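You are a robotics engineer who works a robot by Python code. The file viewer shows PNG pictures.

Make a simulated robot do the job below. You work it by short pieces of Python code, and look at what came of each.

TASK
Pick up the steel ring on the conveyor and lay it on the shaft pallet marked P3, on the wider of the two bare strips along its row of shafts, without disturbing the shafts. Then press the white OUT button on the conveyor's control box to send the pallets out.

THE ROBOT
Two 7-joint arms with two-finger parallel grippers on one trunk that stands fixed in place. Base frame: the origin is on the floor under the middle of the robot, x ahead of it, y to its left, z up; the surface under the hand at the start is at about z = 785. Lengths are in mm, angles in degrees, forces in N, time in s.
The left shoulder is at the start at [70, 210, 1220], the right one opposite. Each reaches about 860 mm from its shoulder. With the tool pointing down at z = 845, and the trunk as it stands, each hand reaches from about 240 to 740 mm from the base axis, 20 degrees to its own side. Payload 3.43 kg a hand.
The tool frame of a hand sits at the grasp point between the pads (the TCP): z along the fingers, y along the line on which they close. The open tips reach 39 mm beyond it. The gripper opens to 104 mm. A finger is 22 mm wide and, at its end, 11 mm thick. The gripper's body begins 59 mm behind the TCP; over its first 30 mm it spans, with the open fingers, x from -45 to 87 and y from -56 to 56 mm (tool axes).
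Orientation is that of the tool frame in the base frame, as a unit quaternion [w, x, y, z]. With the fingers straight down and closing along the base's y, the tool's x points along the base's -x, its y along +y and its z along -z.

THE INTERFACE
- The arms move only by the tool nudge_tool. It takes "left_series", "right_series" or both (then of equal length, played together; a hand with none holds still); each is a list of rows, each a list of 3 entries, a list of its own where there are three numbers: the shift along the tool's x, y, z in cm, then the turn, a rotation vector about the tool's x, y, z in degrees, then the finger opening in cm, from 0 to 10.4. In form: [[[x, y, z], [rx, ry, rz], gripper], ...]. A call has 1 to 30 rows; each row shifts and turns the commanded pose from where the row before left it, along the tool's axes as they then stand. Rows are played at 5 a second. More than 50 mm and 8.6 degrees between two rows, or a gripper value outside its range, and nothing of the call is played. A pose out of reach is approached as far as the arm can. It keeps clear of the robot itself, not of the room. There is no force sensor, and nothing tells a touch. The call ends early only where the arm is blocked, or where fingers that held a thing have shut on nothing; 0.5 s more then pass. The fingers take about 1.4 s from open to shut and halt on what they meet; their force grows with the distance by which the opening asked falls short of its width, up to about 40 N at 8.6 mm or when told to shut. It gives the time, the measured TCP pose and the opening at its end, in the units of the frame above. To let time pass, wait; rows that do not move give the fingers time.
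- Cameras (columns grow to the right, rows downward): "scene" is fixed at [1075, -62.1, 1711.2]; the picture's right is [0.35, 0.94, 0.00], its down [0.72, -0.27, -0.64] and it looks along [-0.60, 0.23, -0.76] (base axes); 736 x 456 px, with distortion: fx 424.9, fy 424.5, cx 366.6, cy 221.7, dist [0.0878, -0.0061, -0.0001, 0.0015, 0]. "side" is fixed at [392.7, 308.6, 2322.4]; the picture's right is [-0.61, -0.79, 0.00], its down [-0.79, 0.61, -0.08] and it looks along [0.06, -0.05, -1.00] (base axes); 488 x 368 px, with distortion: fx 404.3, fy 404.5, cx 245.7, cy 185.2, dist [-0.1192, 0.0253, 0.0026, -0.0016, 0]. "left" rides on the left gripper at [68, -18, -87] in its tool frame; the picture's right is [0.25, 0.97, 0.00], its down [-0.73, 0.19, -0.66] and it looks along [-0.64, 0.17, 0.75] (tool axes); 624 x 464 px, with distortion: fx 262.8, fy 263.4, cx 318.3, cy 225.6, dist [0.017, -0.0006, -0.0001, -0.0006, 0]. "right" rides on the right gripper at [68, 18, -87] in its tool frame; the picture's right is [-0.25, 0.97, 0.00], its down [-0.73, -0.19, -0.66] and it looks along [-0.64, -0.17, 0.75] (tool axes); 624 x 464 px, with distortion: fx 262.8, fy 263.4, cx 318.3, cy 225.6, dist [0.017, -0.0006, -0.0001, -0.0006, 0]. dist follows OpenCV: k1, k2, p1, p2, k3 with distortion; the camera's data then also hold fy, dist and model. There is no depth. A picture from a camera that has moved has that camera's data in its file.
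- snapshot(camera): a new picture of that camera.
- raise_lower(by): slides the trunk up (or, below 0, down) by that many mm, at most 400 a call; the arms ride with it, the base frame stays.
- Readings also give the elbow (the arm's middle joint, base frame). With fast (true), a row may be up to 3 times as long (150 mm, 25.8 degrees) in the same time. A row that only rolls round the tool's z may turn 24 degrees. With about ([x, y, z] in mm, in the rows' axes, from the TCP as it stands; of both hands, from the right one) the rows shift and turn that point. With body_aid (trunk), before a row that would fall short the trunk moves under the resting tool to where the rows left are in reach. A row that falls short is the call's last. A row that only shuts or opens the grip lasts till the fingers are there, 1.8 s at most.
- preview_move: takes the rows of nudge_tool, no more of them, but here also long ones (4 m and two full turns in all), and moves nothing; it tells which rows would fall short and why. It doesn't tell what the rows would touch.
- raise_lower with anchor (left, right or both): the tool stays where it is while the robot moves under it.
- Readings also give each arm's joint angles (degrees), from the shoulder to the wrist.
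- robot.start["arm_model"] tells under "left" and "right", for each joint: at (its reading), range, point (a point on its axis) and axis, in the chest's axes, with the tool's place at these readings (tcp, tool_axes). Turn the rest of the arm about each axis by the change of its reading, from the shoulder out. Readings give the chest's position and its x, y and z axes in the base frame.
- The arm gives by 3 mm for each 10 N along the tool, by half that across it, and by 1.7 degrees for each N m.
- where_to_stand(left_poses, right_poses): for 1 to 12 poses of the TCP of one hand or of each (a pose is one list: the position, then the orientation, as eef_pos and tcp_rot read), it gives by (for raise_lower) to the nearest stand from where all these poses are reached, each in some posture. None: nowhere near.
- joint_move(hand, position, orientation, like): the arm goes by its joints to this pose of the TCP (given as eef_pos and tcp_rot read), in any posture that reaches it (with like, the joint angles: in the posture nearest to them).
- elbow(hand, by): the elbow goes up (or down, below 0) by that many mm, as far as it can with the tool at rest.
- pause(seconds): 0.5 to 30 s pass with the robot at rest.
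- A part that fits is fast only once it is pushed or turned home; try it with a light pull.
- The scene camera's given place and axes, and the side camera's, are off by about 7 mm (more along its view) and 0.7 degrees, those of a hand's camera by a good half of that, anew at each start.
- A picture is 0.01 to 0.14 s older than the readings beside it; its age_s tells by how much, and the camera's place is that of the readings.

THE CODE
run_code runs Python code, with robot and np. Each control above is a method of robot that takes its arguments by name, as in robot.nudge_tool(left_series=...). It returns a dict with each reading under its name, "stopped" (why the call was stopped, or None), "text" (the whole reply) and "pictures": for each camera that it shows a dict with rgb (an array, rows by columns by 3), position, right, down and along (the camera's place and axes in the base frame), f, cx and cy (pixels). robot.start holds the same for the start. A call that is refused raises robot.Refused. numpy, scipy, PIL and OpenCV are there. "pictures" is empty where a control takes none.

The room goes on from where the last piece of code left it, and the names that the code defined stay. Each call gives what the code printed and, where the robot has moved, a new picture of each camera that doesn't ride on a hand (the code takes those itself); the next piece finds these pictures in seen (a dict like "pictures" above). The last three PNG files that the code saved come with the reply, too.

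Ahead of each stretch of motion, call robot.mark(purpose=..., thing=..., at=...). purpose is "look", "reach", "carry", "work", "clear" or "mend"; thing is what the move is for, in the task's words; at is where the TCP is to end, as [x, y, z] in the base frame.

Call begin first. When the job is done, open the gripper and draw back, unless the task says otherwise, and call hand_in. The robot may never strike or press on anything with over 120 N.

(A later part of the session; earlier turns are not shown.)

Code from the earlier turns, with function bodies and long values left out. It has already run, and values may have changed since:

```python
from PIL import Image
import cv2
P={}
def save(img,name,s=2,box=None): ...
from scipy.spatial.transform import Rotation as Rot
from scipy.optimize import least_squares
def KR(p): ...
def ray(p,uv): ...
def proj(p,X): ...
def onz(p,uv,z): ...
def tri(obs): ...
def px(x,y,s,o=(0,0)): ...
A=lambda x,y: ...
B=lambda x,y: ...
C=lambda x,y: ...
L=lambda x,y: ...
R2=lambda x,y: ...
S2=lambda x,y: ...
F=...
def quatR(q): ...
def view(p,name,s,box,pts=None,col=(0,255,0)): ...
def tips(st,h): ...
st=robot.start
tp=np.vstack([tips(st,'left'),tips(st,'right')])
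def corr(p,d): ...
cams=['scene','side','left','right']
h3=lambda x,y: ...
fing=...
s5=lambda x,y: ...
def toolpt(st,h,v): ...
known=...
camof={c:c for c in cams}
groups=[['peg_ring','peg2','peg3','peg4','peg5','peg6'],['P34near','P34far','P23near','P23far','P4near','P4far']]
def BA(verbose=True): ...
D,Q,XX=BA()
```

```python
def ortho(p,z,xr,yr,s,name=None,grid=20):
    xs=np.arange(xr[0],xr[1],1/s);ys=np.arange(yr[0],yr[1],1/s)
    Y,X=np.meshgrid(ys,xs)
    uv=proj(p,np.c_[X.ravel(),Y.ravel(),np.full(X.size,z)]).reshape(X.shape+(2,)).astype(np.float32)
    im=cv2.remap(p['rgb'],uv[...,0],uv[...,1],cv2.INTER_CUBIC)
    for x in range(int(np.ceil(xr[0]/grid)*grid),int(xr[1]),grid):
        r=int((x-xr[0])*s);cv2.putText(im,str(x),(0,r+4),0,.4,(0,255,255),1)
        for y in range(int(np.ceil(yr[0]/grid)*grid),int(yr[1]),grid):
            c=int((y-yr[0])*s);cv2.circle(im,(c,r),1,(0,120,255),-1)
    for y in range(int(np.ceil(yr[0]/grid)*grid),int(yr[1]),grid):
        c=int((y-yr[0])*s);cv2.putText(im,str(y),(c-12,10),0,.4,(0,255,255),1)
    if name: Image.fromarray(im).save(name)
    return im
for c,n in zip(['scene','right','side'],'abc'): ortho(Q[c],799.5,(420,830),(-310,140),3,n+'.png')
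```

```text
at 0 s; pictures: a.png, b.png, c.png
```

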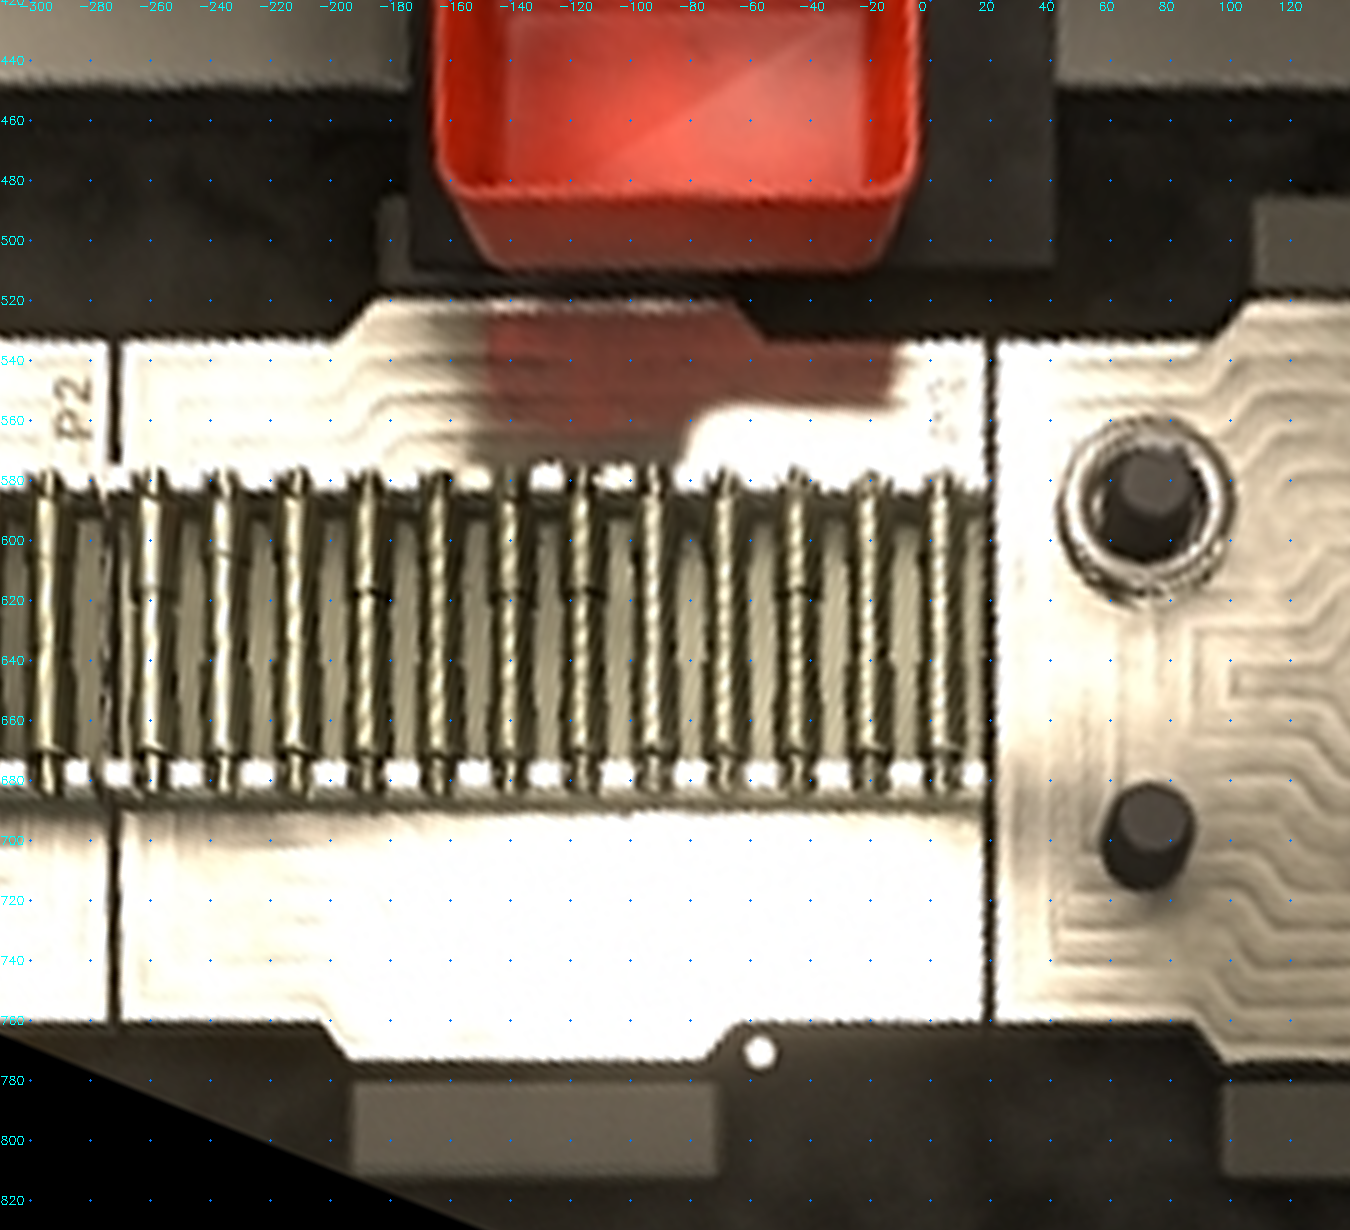

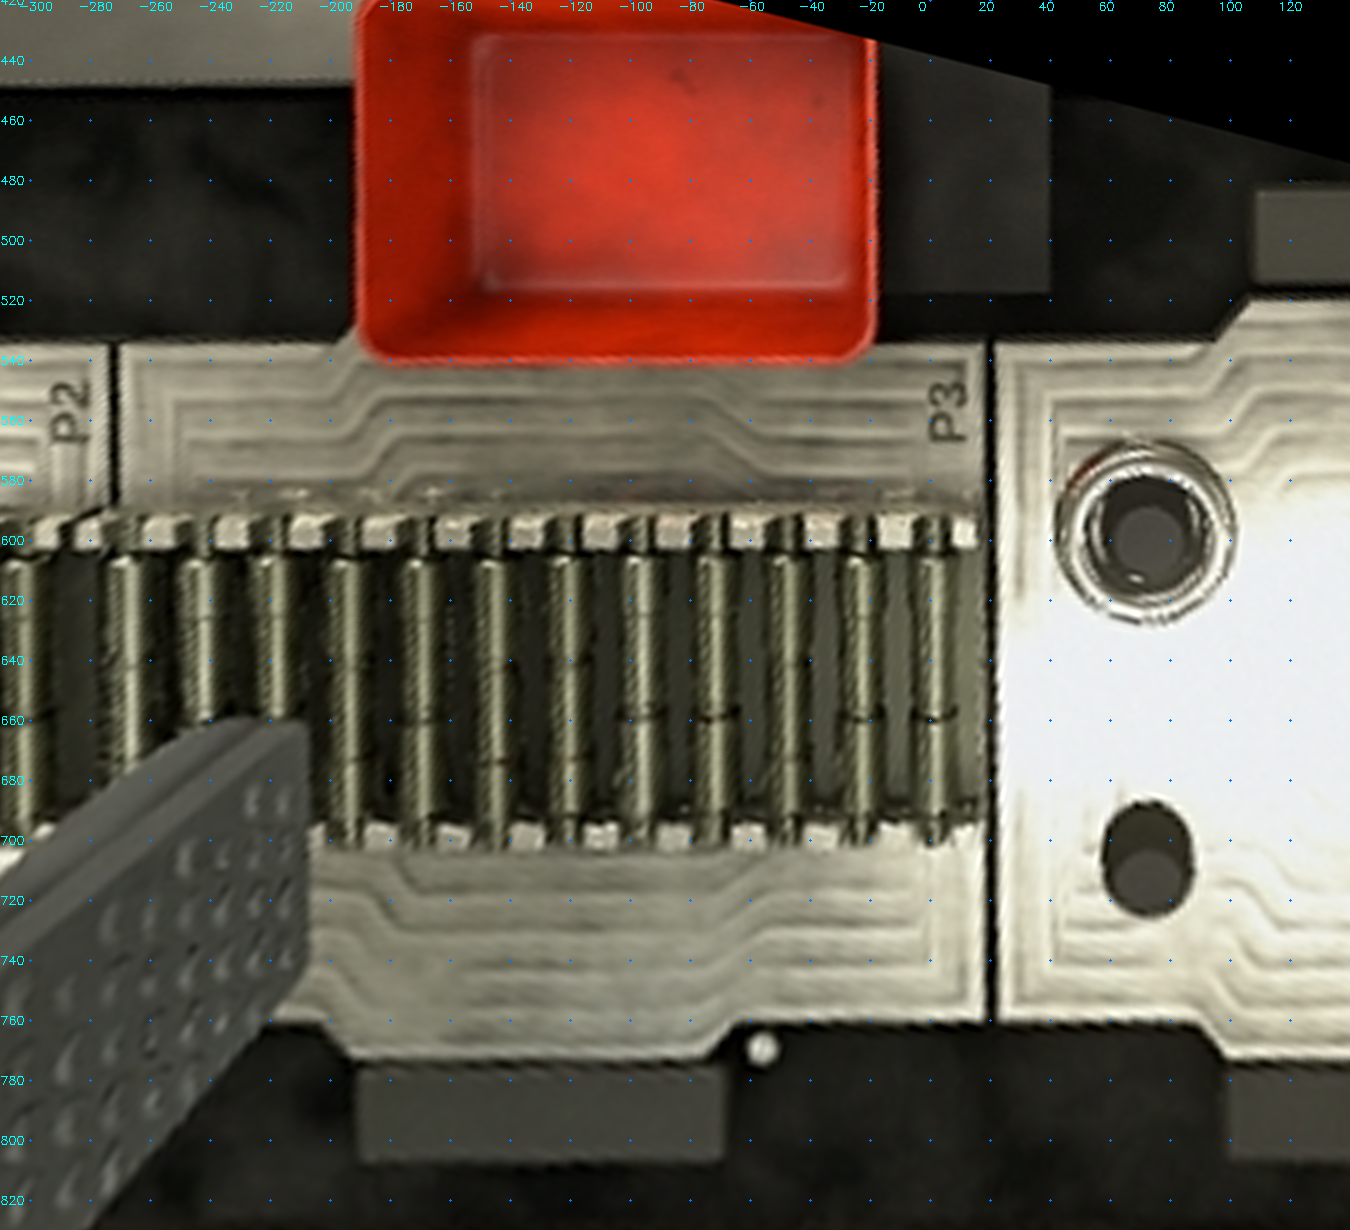

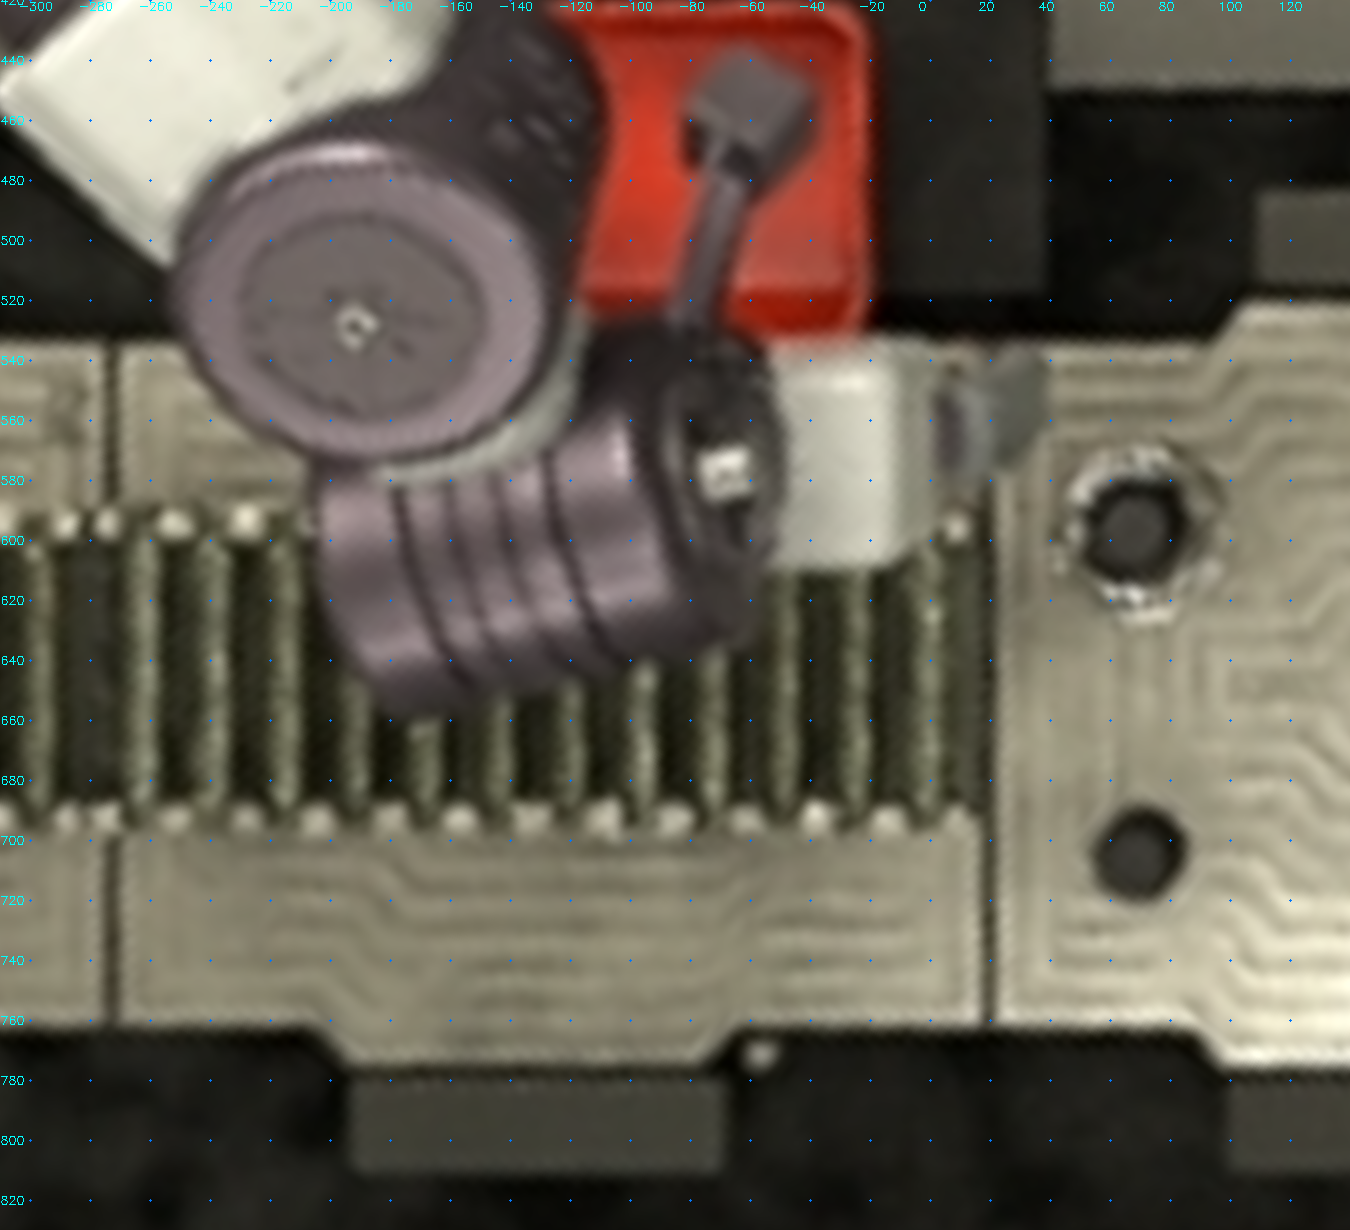

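```python
qd=[0,0,1,0]
print(robot.where_to_stand(right_poses=[[593,72,841]+qd,[593,72,900]+qd,[733,-130,900]+qd,[733,-130,841]+qd],left_poses=[[352,603,900]+qd,[352,603,860]+qd])['text'])
Rd=quatR(qd)
def rows_from(p0,R0,poses):
    rows=[];p=np.array(p0,float);R=R0
    for pn,Rn,g in poses:
        pn=np.array(pn,float)
        rows.append([list(map(float,R.T@(pn-p)/10)),list(map(float,np.degrees(Rot.from_matrix(R.T@Rn).as_rotvec()))),float(g)/10]);p=pn;R=Rn
    return rows
p0=st['right_eef_pos'];R0=quatR(st['right_tcp_rot'])
r=robot.preview_move(right_series=rows_from(p0,R0,[([593,72,900],Rd,74),([593,72,841],Rd,74),([593,72,900],Rd,50),([733,-130,900],Rd,50),([733,-130,841],Rd,50),([733,-130,900],Rd,74)]))
print(r)
r=robot.preview_move(left_series=rows_from(st['left_eef_pos'],quatR(st['left_tcp_rot']),[([352,603,900],Rd,0),([352,603,860],Rd,0)]))
print(r)
view(Q['scene'],'a.png',16,(315,285,370,335))
view(Q['right'],'b.png',16,(320,75,385,135))
view(Q['left'],'c.png',12,(0,90,80,160))
```

```text
by: None
{'stopped': None, 'text': 'right hand would fall short: row 1, 2, 3, 4, 5, 6 (row 1: joint 3, 7 at its end (1 is at the shoulder); short by 78.0 mm and 0.0 degrees; no clear posture reaches the last pose from here; it does with the tool turned by [21.0, -21.0, 0.0] degrees about the base axes; with body_aid the robot looks for a place from which the rows are in reach)', 'right hand would fall short': 'row 1, 2, 3, 4, 5, 6 (row 1: joint 3, 7 at its end (1 is at the shoulder); short by 78.0 mm and 0.0 degrees; no clear posture reaches the last pose from here; it does with the tool turned by [21.0, -21.0, 0.0] degrees about the base axes; with body_aid the robot looks for a place from which the rows are in reach)', 'pictures': {}}
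{'stopped': None, 'text': 'every row is in reach', 'every row is in reach': '', 'pictures': {}}
at 0 s; pictures: scene, side, a.png, b.png, c.png
```

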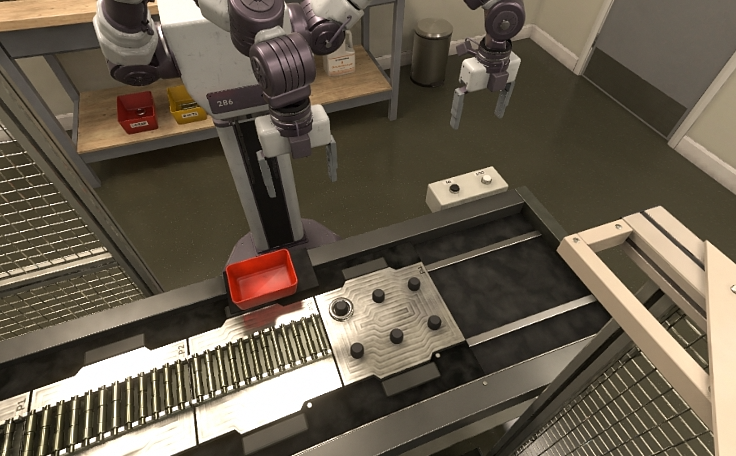

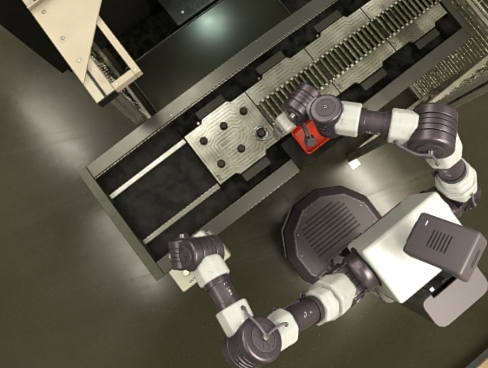

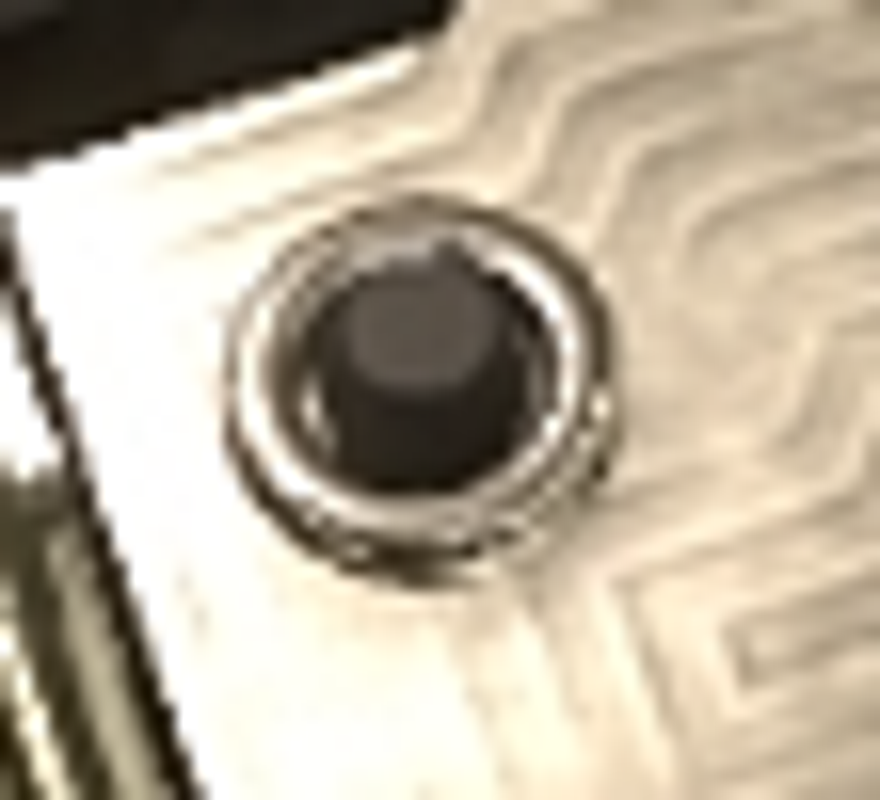

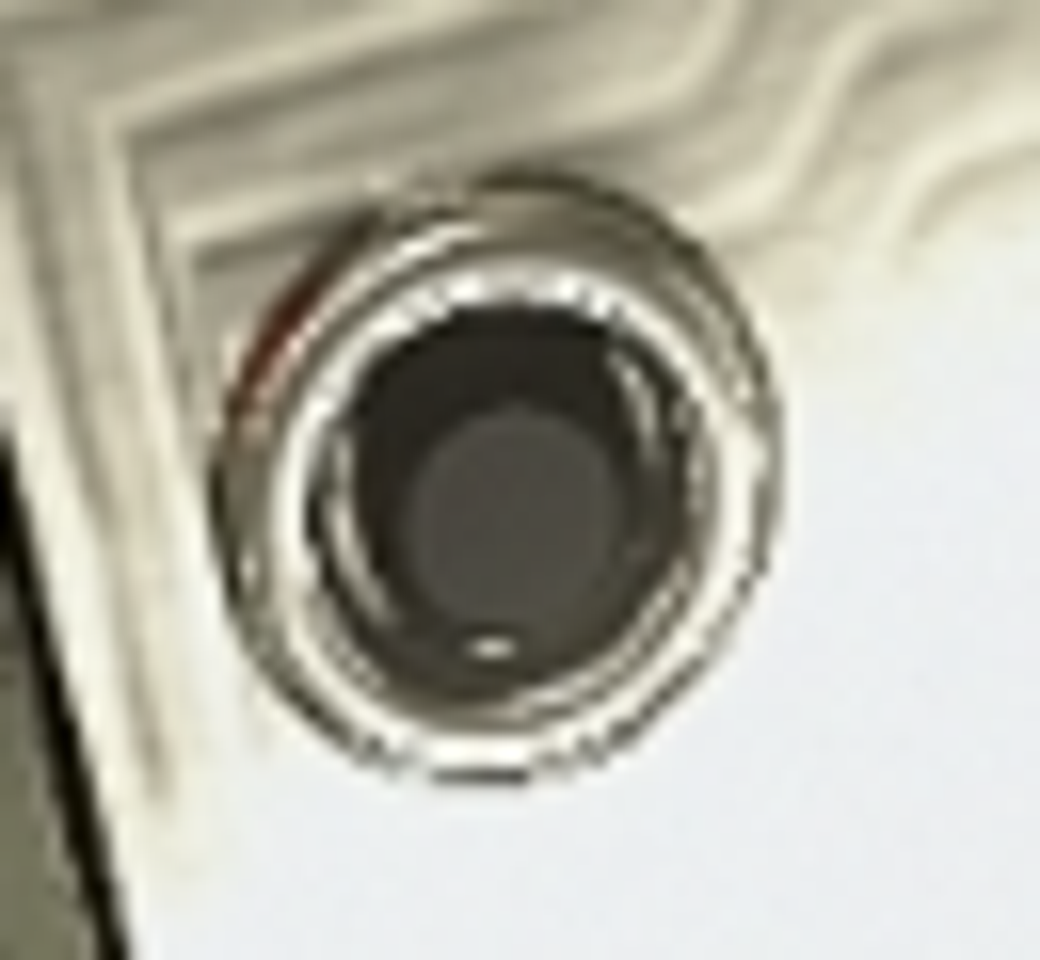

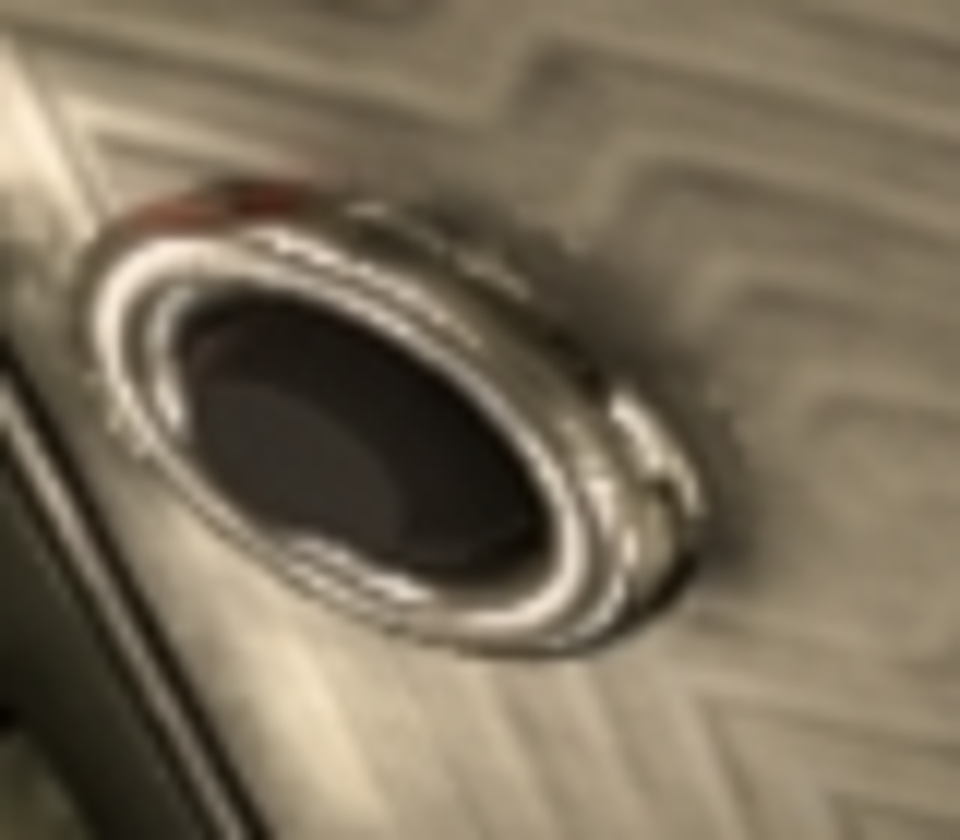

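```python
AM=robot.start['arm_model']
CP=np.array(st['chest position']);CA=np.array(st['chest axes']).T
def fk(h,q,dz=0,full=False):
    m=AM[h];R=np.eye(3);t=np.zeros(3);pts=[]
    for i in range(7):
        a=np.array(m['axis'][i]);a/=np.linalg.norm(a);p=np.array(m['point'][i])
        pts.append(R@p+t)
        Ri=Rot.from_rotvec(a*np.radians(q[i]-m['at'][i])).as_matrix()
        t=R@(p-Ri@p)+t;R=R@Ri
    T=R@np.array(m['tcp'])+t;Rt=R@np.array(m['tool_axes']).T
    c=CP+[0,0,dz]
    if full: return np.array([c+CA@p for p in pts]+[c+CA@T])
    return c+CA@T,CA@Rt
q0=np.array(AM['right']['at'])
print(fk('right',q0))
def ik(h,p,R,qi,dz=0,wq=0.02):
    lo,hi=np.array(AM[h]['range']).T
    def res(q):
        T,Rt=fk(h,q,dz)
        return np.r_[T-p,3*np.degrees(Rot.from_matrix(Rt@R.T).as_rotvec()),wq*(q-qi)]
    s=least_squares(res,np.clip(qi,lo+3.01,hi-3.01),bounds=(lo+3,hi-3))
    return s.x,np.linalg.norm(s.fun[:6])
def ori(yaw,lean): return Rot.from_euler('z',yaw,degrees=True).as_matrix()@Rot.from_euler('y',-lean,degrees=True).as_matrix()@Rd
def tcp_for(tip,R): return np.array(tip,float)-R[:,2]*39
for dz in (-100,-150,-200,-250):
  for lean in (8,12,16,20):
    for yaw in (0,25):
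        R1=ori(yaw,lean);q,e=ik('right',tcp_for([593,72,804],R1),R1,q0,dz)
        R2_=ori(0,lean);q2,e2=ik('right',tcp_for([733,-135,804],R2_),R2_,q,dz)
        print(dz,lean,yaw,q.round(),round(e,1),q2.round(),round(e2,1))
```

```text
(array([ 509.7436 ,   35.35136, 1196.85892]), array([[-1.00001877e+00,  5.11220000e-04,  2.40136000e-03],
       [ 4.87460000e-04,  1.00000744e+00,  1.19772000e-03],
       [-2.40022000e-03,  1.19967000e-03, -1.00002629e+00]]))
-100 8 0 [ 113.  -18. -144.   71.  -35.   28. -169.] 11.4 [ 109.    4. -144.   70.  -37.   13. -169.] 100.2
-100 8 25 [ 119.  -19. -144.   85.  -30.   15. -169.] 68.8 [ 109.    4. -144.   70.  -37.   13. -169.] 100.2
-100 12 0 [ 114.  -19. -144.   74.  -35.   24. -169.] 4.8 [ 109.    3. -144.   72.  -39.    8. -169.] 94.3
-100 12 25 [ 119.  -19. -144.   87.  -30.   10. -169.] 63.4 [ 109.    3. -144.   72.  -39.    8. -169.] 94.3
-100 16 0 [ 115.  -19. -144.   76.  -35.   19. -168.] 0.0 [ 109.    3. -144.   74.  -40.    4. -169.] 88.4
-100 16 25 [ 120.  -19. -144.   90.  -31.    5. -169.] 58.1 [ 109.    3. -144.   74.  -40.    4. -169.] 88.4
-100 20 0 [ 116.  -20. -144.   81.  -35.   13. -166.] 0.0 [ 109.    2. -144.   76.  -41.   -1. -169.] 82.5
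-100 20 25 [ 120.  -19. -144.   92.  -31.    0. -169.] 53.1 [ 109.    2. -144.   76.  -41.   -1. -169.] 82.5
-150 8 0 [ 119.  -18. -144.   72.  -33.   34. -169.] 7.6 [ 114.    4. -144.   72.  -38.   17. -169.] 98.8
-150 8 25 [ 125.  -18. -144.   86.  -27.   21. -169.] 64.4 [ 114.    4. -144.   72.  -38.   17. -169.] 98.8
-150 12 0 [ 120.  -19. -144.   74.  -34.   30. -169.] 1.0 [ 115.    4. -144.   74.  -39.   12. -169.] 92.8
-150 12 25 [ 126.  -18. -144.   88.  -27.   16. -169.] 59.1 [ 115.    4. -144.   74.  -39.   12. -169.] 92.8
-150 16 0 [ 122.  -19. -144.   79.  -33.   24. -167.] 0.0 [ 115.    3. -144.   77.  -40.    7. -169.] 86.8
-150 16 25 [ 127.  -18. -144.   91.  -27.   11. -169.] 54.0 [ 115.    3. -144.   77.  -40.    7. -169.] 86.8
-150 20 0 [ 123.  -20. -144.   83.  -33.   18. -164.] 0.0 [ 115.    3. -144.   79.  -41.    3. -169.] 80.8
-150 20 25 [ 127.  -19. -144.   94.  -27.    6. -169.] 49.0 [ 115.    3. -144.   79.  -41.    3. -169.] 80.8
-200 8 0 [ 125.  -18. -144.   72.  -32.   41. -169.] 5.9 [ 119.    5. -144.   73.  -37.   21. -169.] 98.9
-200 8 25 [ 131.  -17. -144.   85.  -24.   28. -169.] 61.5 [ 119.    5. -144.   73.  -37.   21. -169.] 98.9
-200 12 0 [ 126.  -19. -144.   74.  -32.   36. -169.] 0.0 [ 120.    5. -144.   75.  -38.   16. -169.] 92.9
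-200 12 25 [ 132.  -17. -144.   88.  -24.   23. -169.] 56.4 [ 120.    5. -144.   75.  -38.   16. -169.] 92.9
-200 16 0 [ 128.  -19. -144.   79.  -31.   30. -166.] 0.0 [ 120.    4. -144.   78.  -40.   12. -169.] 86.8
-200 16 25 [ 133.  -17. -144.   91.  -24.   18. -169.] 51.4 [ 120.    4. -144.   78.  -40.   12. -169.] 86.8
-200 20 0 [ 130.  -19. -144.   84.  -30.   24. -163.] 0.0 [ 121.    4. -144.   80.  -40.    7. -169.] 80.7
-200 20 25 [ 134.  -17. -144.   94.  -24.   13. -169.] 46.6 [ 121.    4. -144.   80.  -40.    7. -169.] 80.7
-250 8 0 [ 130.  -18. -144.   71.  -32.   47. -169.] 6.3 [ 124.    6. -144.   73.  -37.   26. -169.] 100.3
-250 8 25 [ 136.  -15. -144.   84.  -21.   35. -169.] 59.9 [ 124.    6. -144.   73.  -37.   26. -169.] 100.3
-250 12 0 [ 132.  -18. -144.   73.  -32.   43. -169.] 0.0 [ 125.    5. -144.   76.  -38.   21. -169.] 94.3
-250 12 25 [ 137.  -16. -144.   87.  -21.   30. -169.] 55.0 [ 125.    5. -144.   76.  -38.   21. -169.] 94.3
-250 16 0 [ 134.  -18. -144.   78.  -30.   37. -166.] 0.0 [ 126.    5. -144.   78.  -39.   16. -169.] 88.3
-250 16 25 [ 138.  -16. -144.   90.  -21.   25. -169.] 50.2 [ 126.    5. -144.   78.  -39.   16. -169.] 88.3
-250 20 0 [ 136.  -19. -144.   83.  -29.   31. -163.] 0.0 [ 126.    4. -144.   81.  -40.   12. -169.] 82.2
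-250 20 25 [ 139.  -16. -144.   93.  -21.   19. -169.] 45.6 [ 126.    4. -144.   81.  -40.   12. -169.] 82.2
at 0 s; pictures: none, as the robot has not moved
```

```python
for dz in (-100,-200):
  for lean in (10,15,20):
    for yaw in (-15,-25,-35,-45):
        R1=ori(yaw,lean);q,e=ik('right',tcp_for([593,72,804],R1),R1,q0,dz)
        q2,e2=ik('right',tcp_for([733,-135,804],R1),R1,q,dz)
        print(dz,lean,yaw,q.round(),round(e,1),q2.round(),round(e2,1))
rng=np.random.default_rng(0)
lo,hi=np.array(AM['right']['range']).T
for lean in (0,10):
  R1=ori(0,lean);out=[]
  for i in range(25):
    q2,e2=ik('right',tcp_for([733,-135,804],R1),R1,rng.uniform(lo,hi),-180,0.003);out.append((round(e2,1),q2.round()))
  for o in sorted(out,key=lambda o:o[0])[:12]: print(lean,o)
```

```text
-100 10 -15 [ 110.  -20. -140.   65.  -45.   29. -163.] 0.0 [ 107.    3. -144.   63.  -39.   18. -169.] 63.2
-100 10 -25 [ 106.  -20. -134.   59.  -56.   28. -161.] 0.1 [ 105.    1. -144.   56.  -42.   23. -169.] 43.7
-100 10 -35 [  99.  -20. -119.   46.  -74.   18. -167.] 0.6 [ 102.   -1. -144.   48.  -46.   29. -169.] 29.3
-100 10 -45 [  96.  -20. -111.   41.  -80.   11. -164.] 5.2 [  98.   -5. -144.   36.  -53.   34. -169.] 22.2
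-100 15 -15 [ 111.  -20. -138.   69.  -47.   22. -161.] 0.0 [ 107.    2. -144.   66.  -41.   13. -169.] 55.5
-100 15 -25 [ 106.  -20. -131.   62.  -60.   20. -160.] 0.1 [ 105.    1. -144.   59.  -43.   18. -169.] 36.0
-100 15 -35 [  96.  -20. -111.   46.  -80.    5. -168.] 0.5 [ 102.   -2. -144.   49.  -48.   24. -169.] 22.1
-100 15 -45 [  96.  -20. -110.   45.  -81.    5. -160.] 7.8 [  98.   -6. -144.   37.  -55.   30. -169.] 16.5
-100 20 -15 [ 110.  -20. -136.   73.  -51.   14. -159.] 0.0 [ 107.    2. -144.   68.  -42.    7. -169.] 47.7
-100 20 -25 [ 105.  -20. -126.   64.  -65.   11. -159.] 0.1 [ 105.   -0. -144.   61.  -45.   13. -169.] 28.2
-100 20 -35 [  96.  -20. -110.   51.  -81.   -1. -164.] 2.4 [ 102.   -4. -144.   50.  -50.   20. -169.] 15.0
-100 20 -45 [  96.  -20. -111.   50.  -81.    0. -155.] 12.1 [  98.   -8. -144.   37.  -57.   26. -169.] 11.2
-200 10 -15 [ 123.  -20. -142.   68.  -41.   41. -160.] 0.0 [ 117.    4. -144.   67.  -40.   25. -169.] 63.3
-200 10 -25 [ 119.  -20. -135.   62.  -55.   40. -160.] 0.1 [ 115.    2. -144.   60.  -44.   30. -169.] 45.3
-200 10 -35 [ 111.  -20. -120.   48.  -77.   29. -168.] 1.8 [ 113.   -1. -144.   52.  -49.   35. -169.] 32.3
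-200 10 -45 [ 110.  -20. -118.   47.  -79.   28. -160.] 6.8 [ 109.   -4. -144.   42.  -56.   40. -169.] 25.7
-200 15 -15 [ 125.  -20. -139.   73.  -43.   34. -158.] 0.0 [ 118.    3. -144.   69.  -42.   20. -169.] 55.4
-200 15 -25 [ 120.  -20. -131.   65.  -58.   32. -159.] 0.1 [ 116.    1. -144.   63.  -45.   25. -169.] 37.4
-200 15 -35 [ 110.  -20. -115.   51.  -81.   20. -166.] 1.8 [ 113.   -2. -144.   53.  -51.   31. -169.] 25.0
-200 15 -45 [ 110.  -20. -115.   51.  -81.   21. -157.] 9.3 [ 110.   -6. -144.   43.  -58.   35. -169.] 19.8
-200 20 -15 [ 125.  -20. -137.   77.  -47.   26. -157.] 0.0 [ 119.    2. -144.   72.  -43.   15. -169.] 47.4
-200 20 -25 [ 119.  -20. -127.   68.  -63.   24. -158.] 0.1 [ 116.    0. -144.   65.  -47.   21. -169.] 29.3
-200 20 -35 [ 111.  -20. -114.   56.  -81.   14. -162.] 3.5 [ 113.   -3. -144.   55.  -53.   27. -169.] 17.6
-200 20 -45 [ 111.  -20. -115.   55.  -81.   16. -153.] 13.2 [ 109.   -7. -144.   43.  -61.   31. -169.] 14.1
0 (np.float64(6.4), array([ 85.,  -7.,  -1.,  11.,   0., -94.,   6.]))
0 (np.float64(6.4), array([ 85.,  -7.,  -1.,  11.,   0., -94.,   6.]))
0 (np.float64(6.4), array([ 85.,  -7.,  -1.,  11.,   0., -94.,   6.]))
0 (np.float64(6.4), array([ 85.,  -7.,  -1.,  11.,   0., -94.,   6.]))
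0 (np.float64(6.4), array([ 85.,  -7.,  -1.,  11.,   0., -94.,   6.]))
0 (np.float64(32.7), array([ 102.,   -5., -144.,   26.,  -60.,   51.,  134.]))
0 (np.float64(32.7), array([ 102.,   -5., -144.,   26.,  -60.,   51.,  134.]))
0 (np.float64(32.7), array([ 102.,   -5., -144.,   26.,  -60.,   51.,  134.]))
0 (np.float64(32.7), array([ 102.,   -5., -144.,   26.,  -60.,   51.,  134.]))
0 (np.float64(34.1), array([ 102.,   -8.,  144.,   25.,   63.,   49., -118.]))
0 (np.float64(34.1), array([ 102.,   -8.,  144.,   25.,   63.,   49., -118.]))
0 (np.float64(34.1), array([ 102.,   -8.,  144.,   25.,   63.,   49., -118.]))
10 (np.float64(4.9), array([ 102.,   -6., -144.,   25.,  -60.,   48.,  134.]))
10 (np.float64(4.9), array([ 102.,   -6., -144.,   25.,  -60.,   48.,  134.]))
10 (np.float64(4.9), array([ 102.,   -6., -144.,   25.,  -60.,   48.,  134.]))
10 (np.float64(4.9), array([ 102.,   -6., -144.,   25.,  -60.,   48.,  134.]))
10 (np.float64(4.9), array([ 102.,   -6., -144.,   25.,  -60.,   48.,  134.]))
10 (np.float64(4.9), array([ 102.,   -6., -144.,   25.,  -60.,   48.,  134.]))
10 (np.float64(4.9), array([ 102.,   -6., -144.,   25.,  -60.,   48.,  134.]))
10 (np.float64(4.9), array([ 102.,   -6., -144.,   25.,  -60.,   48.,  134.]))
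10 (np.float64(5.1), array([ 102.,   -8.,  144.,   24.,   61.,   48., -119.]))
10 (np.float64(108.7), array([ 90., -19., 144.,   5., -81., 112., 116.]))
10 (np.float64(108.7), array([ 90., -19., 144.,   5., -81., 112., 116.]))
10 (np.float64(111.4), array([  90.,    6., -144.,    5.,   81.,  112., -102.]))
at 0 s; pictures: none, as the robot has not moved
```

```python
Rz=lambda a:Rot.from_euler('z',a,degrees=True).as_matrix()
def ori2(yaw,lean): return ori(yaw,lean)@Rz(180)
from scipy.spatial.transform import Slerp
for dz in (-100,-150,-200):
  for lean in (12,15,18):
    Rg=ori2(65,lean);Rp=ori2(8,lean)
    g=tcp_for([594,75,804],Rg);pl=tcp_for([733,-135,804],Rp);up=np.array([0,0,60.]);o=np.array([0,0,-dz])
    r=robot.preview_move(right_series=rows_from(p0,R0,[(g+up+o,Rg,80),(g+o,Rg,80),(g+up+o,Rg,50),(pl+up+o,Rp,50),(pl+o,Rp,50),(pl+up+o,Rp,74)]))
    qi=q0.copy();qi[6]=-50
    q,e=ik('right',g,Rg,qi,dz);q2,e2=ik('right',pl,Rp,q,dz)
    print(dz,lean,q.round(),round(e,1),q2.round(),round(e2,1),r['text'][:200])
```

```text
-100 12 [ 111.  -11. -144.   71.  -25.   30.  -58.] 0.0 [  98.   -2. -144.   35.  -47.   39.  -43.] 0.0 every row is in reach
-100 15 [ 112.   -9. -144.   75.  -22.   27.  -57.] 0.0 [ 101.    2. -144.   46.  -41.   32.  -37.] 0.0 every row is in reach
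-100 18 [ 112.   -7. -144.   78.  -19.   23.  -57.] 0.0 [ 103.    4. -144.   54.  -37.   26.  -33.] 0.0 every row is in reach
-150 12 [ 118.  -11. -144.   73.  -23.   35.  -55.] 0.0 [ 103.   -2. -144.   37.  -50.   42.  -44.] 0.0 every row is in reach
-150 15 [ 118.   -9. -144.   77.  -20.   31.  -55.] 0.0 [ 107.    2. -144.   48.  -43.   35.  -37.] 0.0 every row is in reach
-150 18 [ 118.   -7. -144.   80.  -18.   27.  -54.] 0.0 [ 109.    4. -144.   56.  -39.   29.  -33.] 0.0 every row is in reach
-200 12 [ 123.  -11. -144.   74.  -22.   40.  -54.] 0.0 [ 106.   -3. -144.   32.  -56.   48.  -50.] 0.1 right hand would fall short: row 4, 6 (row 4: joint 3 at its end (1 is at the shoulder); short by 8.0 mm and 2.0 degrees; another posture of the arm reaches the last pose; with body_aid the robot look
-200 15 [ 124.   -9. -144.   77.  -19.   36.  -53.] 0.0 [ 111.    1. -144.   47.  -46.   40.  -38.] 0.0 every row is in reach
-200 18 [ 124.   -7. -144.   80.  -16.   33.  -52.] 0.0 [ 114.    4. -144.   56.  -42.   34.  -34.] 0.0 every row is in reach
at 0 s; pictures: scene, side
```

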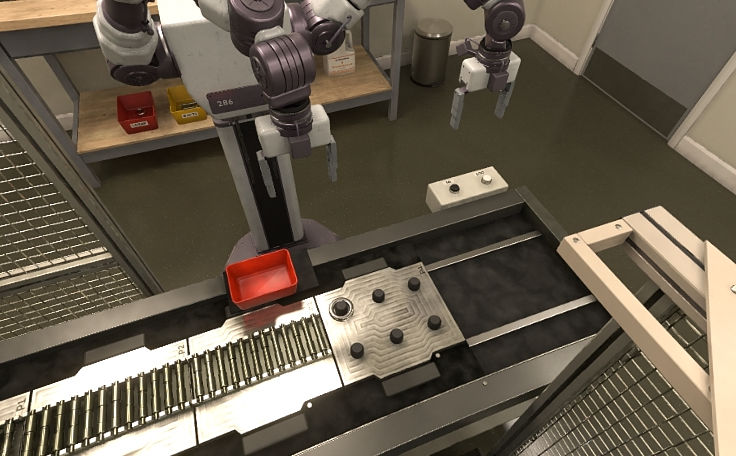

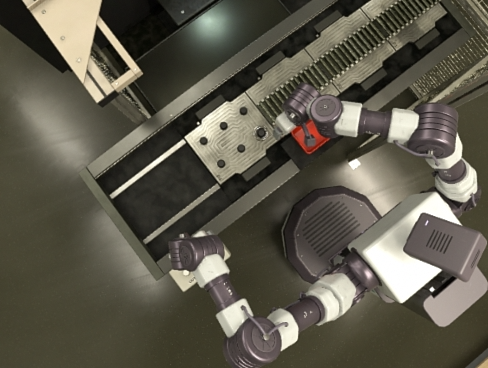

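```python
for dz in (0,-50,-80):
  for lean in (10,12,14,16):
    Rg=ori2(65,lean);Rp=ori2(8,lean)
    g=tcp_for([594,75,804],Rg);pl=tcp_for([735,-135,802],Rp);up=np.array([0,0,60.]);o=np.array([0,0,-dz])
    r=robot.preview_move(right_series=rows_from(p0,R0,[(g+up+o,Rg,80),(g+o,Rg,80),(g+up+o,Rg,50),(pl+up+o,Rp,50),(pl+o,Rp,50),(pl+up+o,Rp,74)]))
    qi=q0.copy();qi[6]=-50
    q,e=ik('right',g,Rg,qi,dz);q2,e2=ik('right',pl,Rp,q,dz)
    print(dz,lean,q.round(),round(e,1),q2.round(),round(e2,1),r['text'][:200])
```

```text
0 10 [  96.  -14. -144.   59.  -30.   27.  -65.] 0.0 [  82.   -5. -144.   17.  -44.   38.  -48.] 11.6 right hand would fall short: row 4, 5, 6 (row 4: joint 3 at its end (1 is at the shoulder); short by 9.0 mm and 2.0 degrees; another posture of the arm reaches the last pose; with body_aid the robot l
0 12 [  97.  -13. -144.   62.  -28.   24.  -64.] 0.0 [  82.   -5. -144.   17.  -43.   38.  -48.] 6.2 right hand would fall short: row 5 (row 5: joint 3 at its end (1 is at the shoulder); short by 30.0 mm and 0.0 degrees; another posture of the arm reaches the last pose; with body_aid the robot looks 
0 14 [  97.  -11. -144.   65.  -25.   22.  -64.] 0.0 [  82.   -5. -144.   18.  -43.   37.  -47.] 0.7 every row is in reach
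0 16 [  98.  -10. -144.   67.  -23.   20.  -64.] 0.0 [  87.   -1. -144.   33.  -37.   29.  -40.] 0.0 every row is in reach
-50 10 [ 104.  -13. -144.   65.  -29.   29.  -62.] 0.0 [  88.   -5. -144.   19.  -49.   42.  -50.] 6.4 right hand would fall short: row 5, 6 (row 5: joint 3 at its end (1 is at the shoulder); short by 50.0 mm and 0.0 degrees; another posture of the arm reaches the last pose; with body_aid the robot loo
-50 12 [ 104.  -12. -144.   68.  -26.   27.  -61.] 0.0 [  88.   -5. -144.   20.  -48.   41.  -49.] 0.8 every row is in reach
-50 14 [ 105.  -10. -144.   70.  -24.   24.  -60.] 0.0 [  93.   -1. -144.   35.  -41.   33.  -40.] 0.0 every row is in reach
-50 16 [ 105.   -9. -144.   72.  -22.   22.  -60.] 0.0 [  95.    1. -144.   43.  -38.   28.  -37.] 0.0 every row is in reach
-80 10 [ 108.  -13. -144.   68.  -28.   31.  -60.] 0.0 [  91.   -5. -144.   21.  -51.   44.  -51.] 4.5 right hand would fall short: row 5, 6 (row 5: joint 3 at its end (1 is at the shoulder); short by 40.0 mm and 0.0 degrees; another posture of the arm reaches the last pose; with body_aid the robot loo
-80 12 [ 109.  -12. -144.   70.  -25.   29.  -59.] 0.0 [  94.   -3. -144.   29.  -47.   40.  -46.] 0.1 every row is in reach
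-80 14 [ 109.  -10. -144.   72.  -23.   26.  -58.] 0.0 [  97.   -0. -144.   40.  -42.   34.  -39.] 0.0 every row is in reach
-80 16 [ 109.   -9. -144.   75.  -21.   24.  -58.] 0.0 [  99.    2. -144.   46.  -39.   29.  -36.] 0.0 every row is in reach
at 0 s; pictures: scene, side
```

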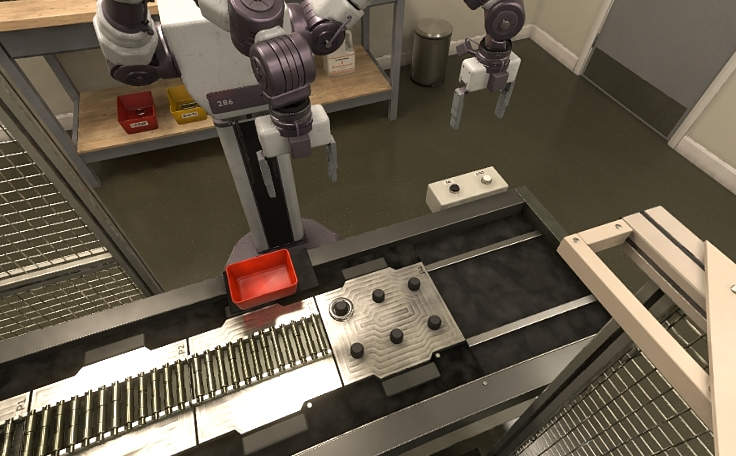

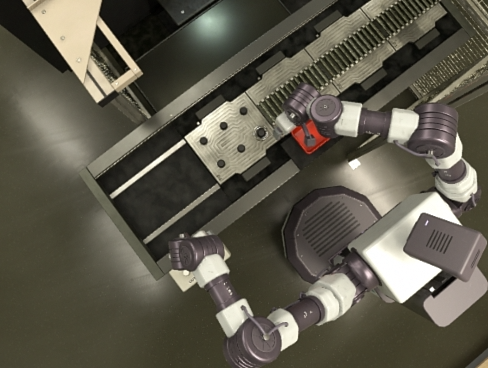

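```python
def pose(st,h): return np.array(st[h+'_eef_pos'],float),quatR(st[h+'_tcp_rot'])
def prof(n,ramp=2):
    w=np.array([min(1,(i+1)/(ramp+1),(n-i)/(ramp+1)) for i in range(n)]);return np.cumsum(w)/w.sum()
def seg(p0,R0,g0,p1,R1,g1,n,ramp=2):
    rv=Rot.from_matrix(R0.T@R1).as_rotvec()
    return [(np.array(p0)+(np.array(p1)-np.array(p0))*s,R0@Rot.from_rotvec(rv*s).as_matrix(),g0+(g1-g0)*s) for s in prof(n,ramp)]
LEAN=13
Rg=ori2(65,LEAN);Rp=ori2(8,LEAN)
pre=tcp_for([594,75,850],Rg)
robot.mark(purpose='reach',thing='steel ring',at=[float(v) for v in tcp_for([594,75,804],Rg)])
s1=robot.raise_lower(by=-110);print(s1['text'])
P['r1']=robot.snapshot(camera='right')['pictures']['right'];camof['r1']='right'
P['l1']=robot.snapshot(camera='left')['pictures']['left'];camof['l1']='left'
p,R=pose(s1,'right')
rows=rows_from(p,R,seg(p,R,104,pre,Rg,80,16))
print(max(np.linalg.norm(r[1]) for r in rows))
pv=robot.preview_move(right_series=rows);print(pv['text'])
if 'every row' in pv['text']:
    s2=robot.nudge_tool(right_series=rows);print(s2['text'],pre)
    P['r2']=robot.snapshot(camera='right')['pictures']['right'];camof['r2']='right'
    save(P['r2']['rgb'],'a.png',2.5);save(P['r1']['rgb'],'b.png',2.5);save(P['l1']['rgb'],'c.png',2.5)
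```

```text
time: 2.0
left_eef_pos: [402.4, 476.7, 1035.4]
left_tcp_rot: [-0.001, 0.001, 1.0, -0.001]
left_opening: 104.0
left_joint angles: [-13.5, 135.4, 4.1, 102.6, -64.6, 39.3, 119.1]
left_elbow: [159.0, 458.2, 1353.3]
right_eef_pos: [511.8, 38.5, 1085.7]
right_tcp_rot: [-0.001, 0.0, 1.0, -0.001]
right_opening: 104.2
right_joint angles: [146.6, -11.6, -142.9, 81.1, -26.0, 63.0, -166.3]
right_elbow: [279.0, -119.2, 1384.7]
trunk travel left (down, up): [-605.0, 335.0]
chest position: [3.3, 2.2, 1111.1]
chest axes: [[1.0, 0.0, -0.0031], [0.0, 1.0, -0.002], [0.0031, 0.002, 1.0]]
8.248102272617867
every row is in reach
time: 6.4
left_eef_pos: [404.0, 477.1, 1035.3]
left_tcp_rot: [-0.001, 0.001, 1.0, -0.001]
left_opening: 104.0
left_joint angles: [-13.5, 135.3, 4.1, 102.5, -64.6, 39.4, 119.1]
left_elbow: [159.0, 458.2, 1353.3]
right_eef_pos: [591.5, 68.4, 889.1]
right_tcp_rot: [-0.061, 0.837, 0.535, 0.097]
right_opening: 78.7
right_joint angles: [109.3, -3.1, -119.7, 70.7, -52.3, 24.9, -74.2]
right_elbow: [410.3, -164.0, 1212.1]
right joints allow a turn about the tool's z of: [260.0, -120.0]
trunk travel left (down, up): [-605.0, 335.0]
chest position: [4.8, 2.5, 1109.6]
chest axes: [[1.0, 0.0, -0.0038], [0.0, 1.0, -0.0021], [0.0038, 0.0021, 1.0]] [590.29233148  67.0488792  888.00043253]
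at 6 s; pictures: scene, side, a.png, b.png, c.png
```

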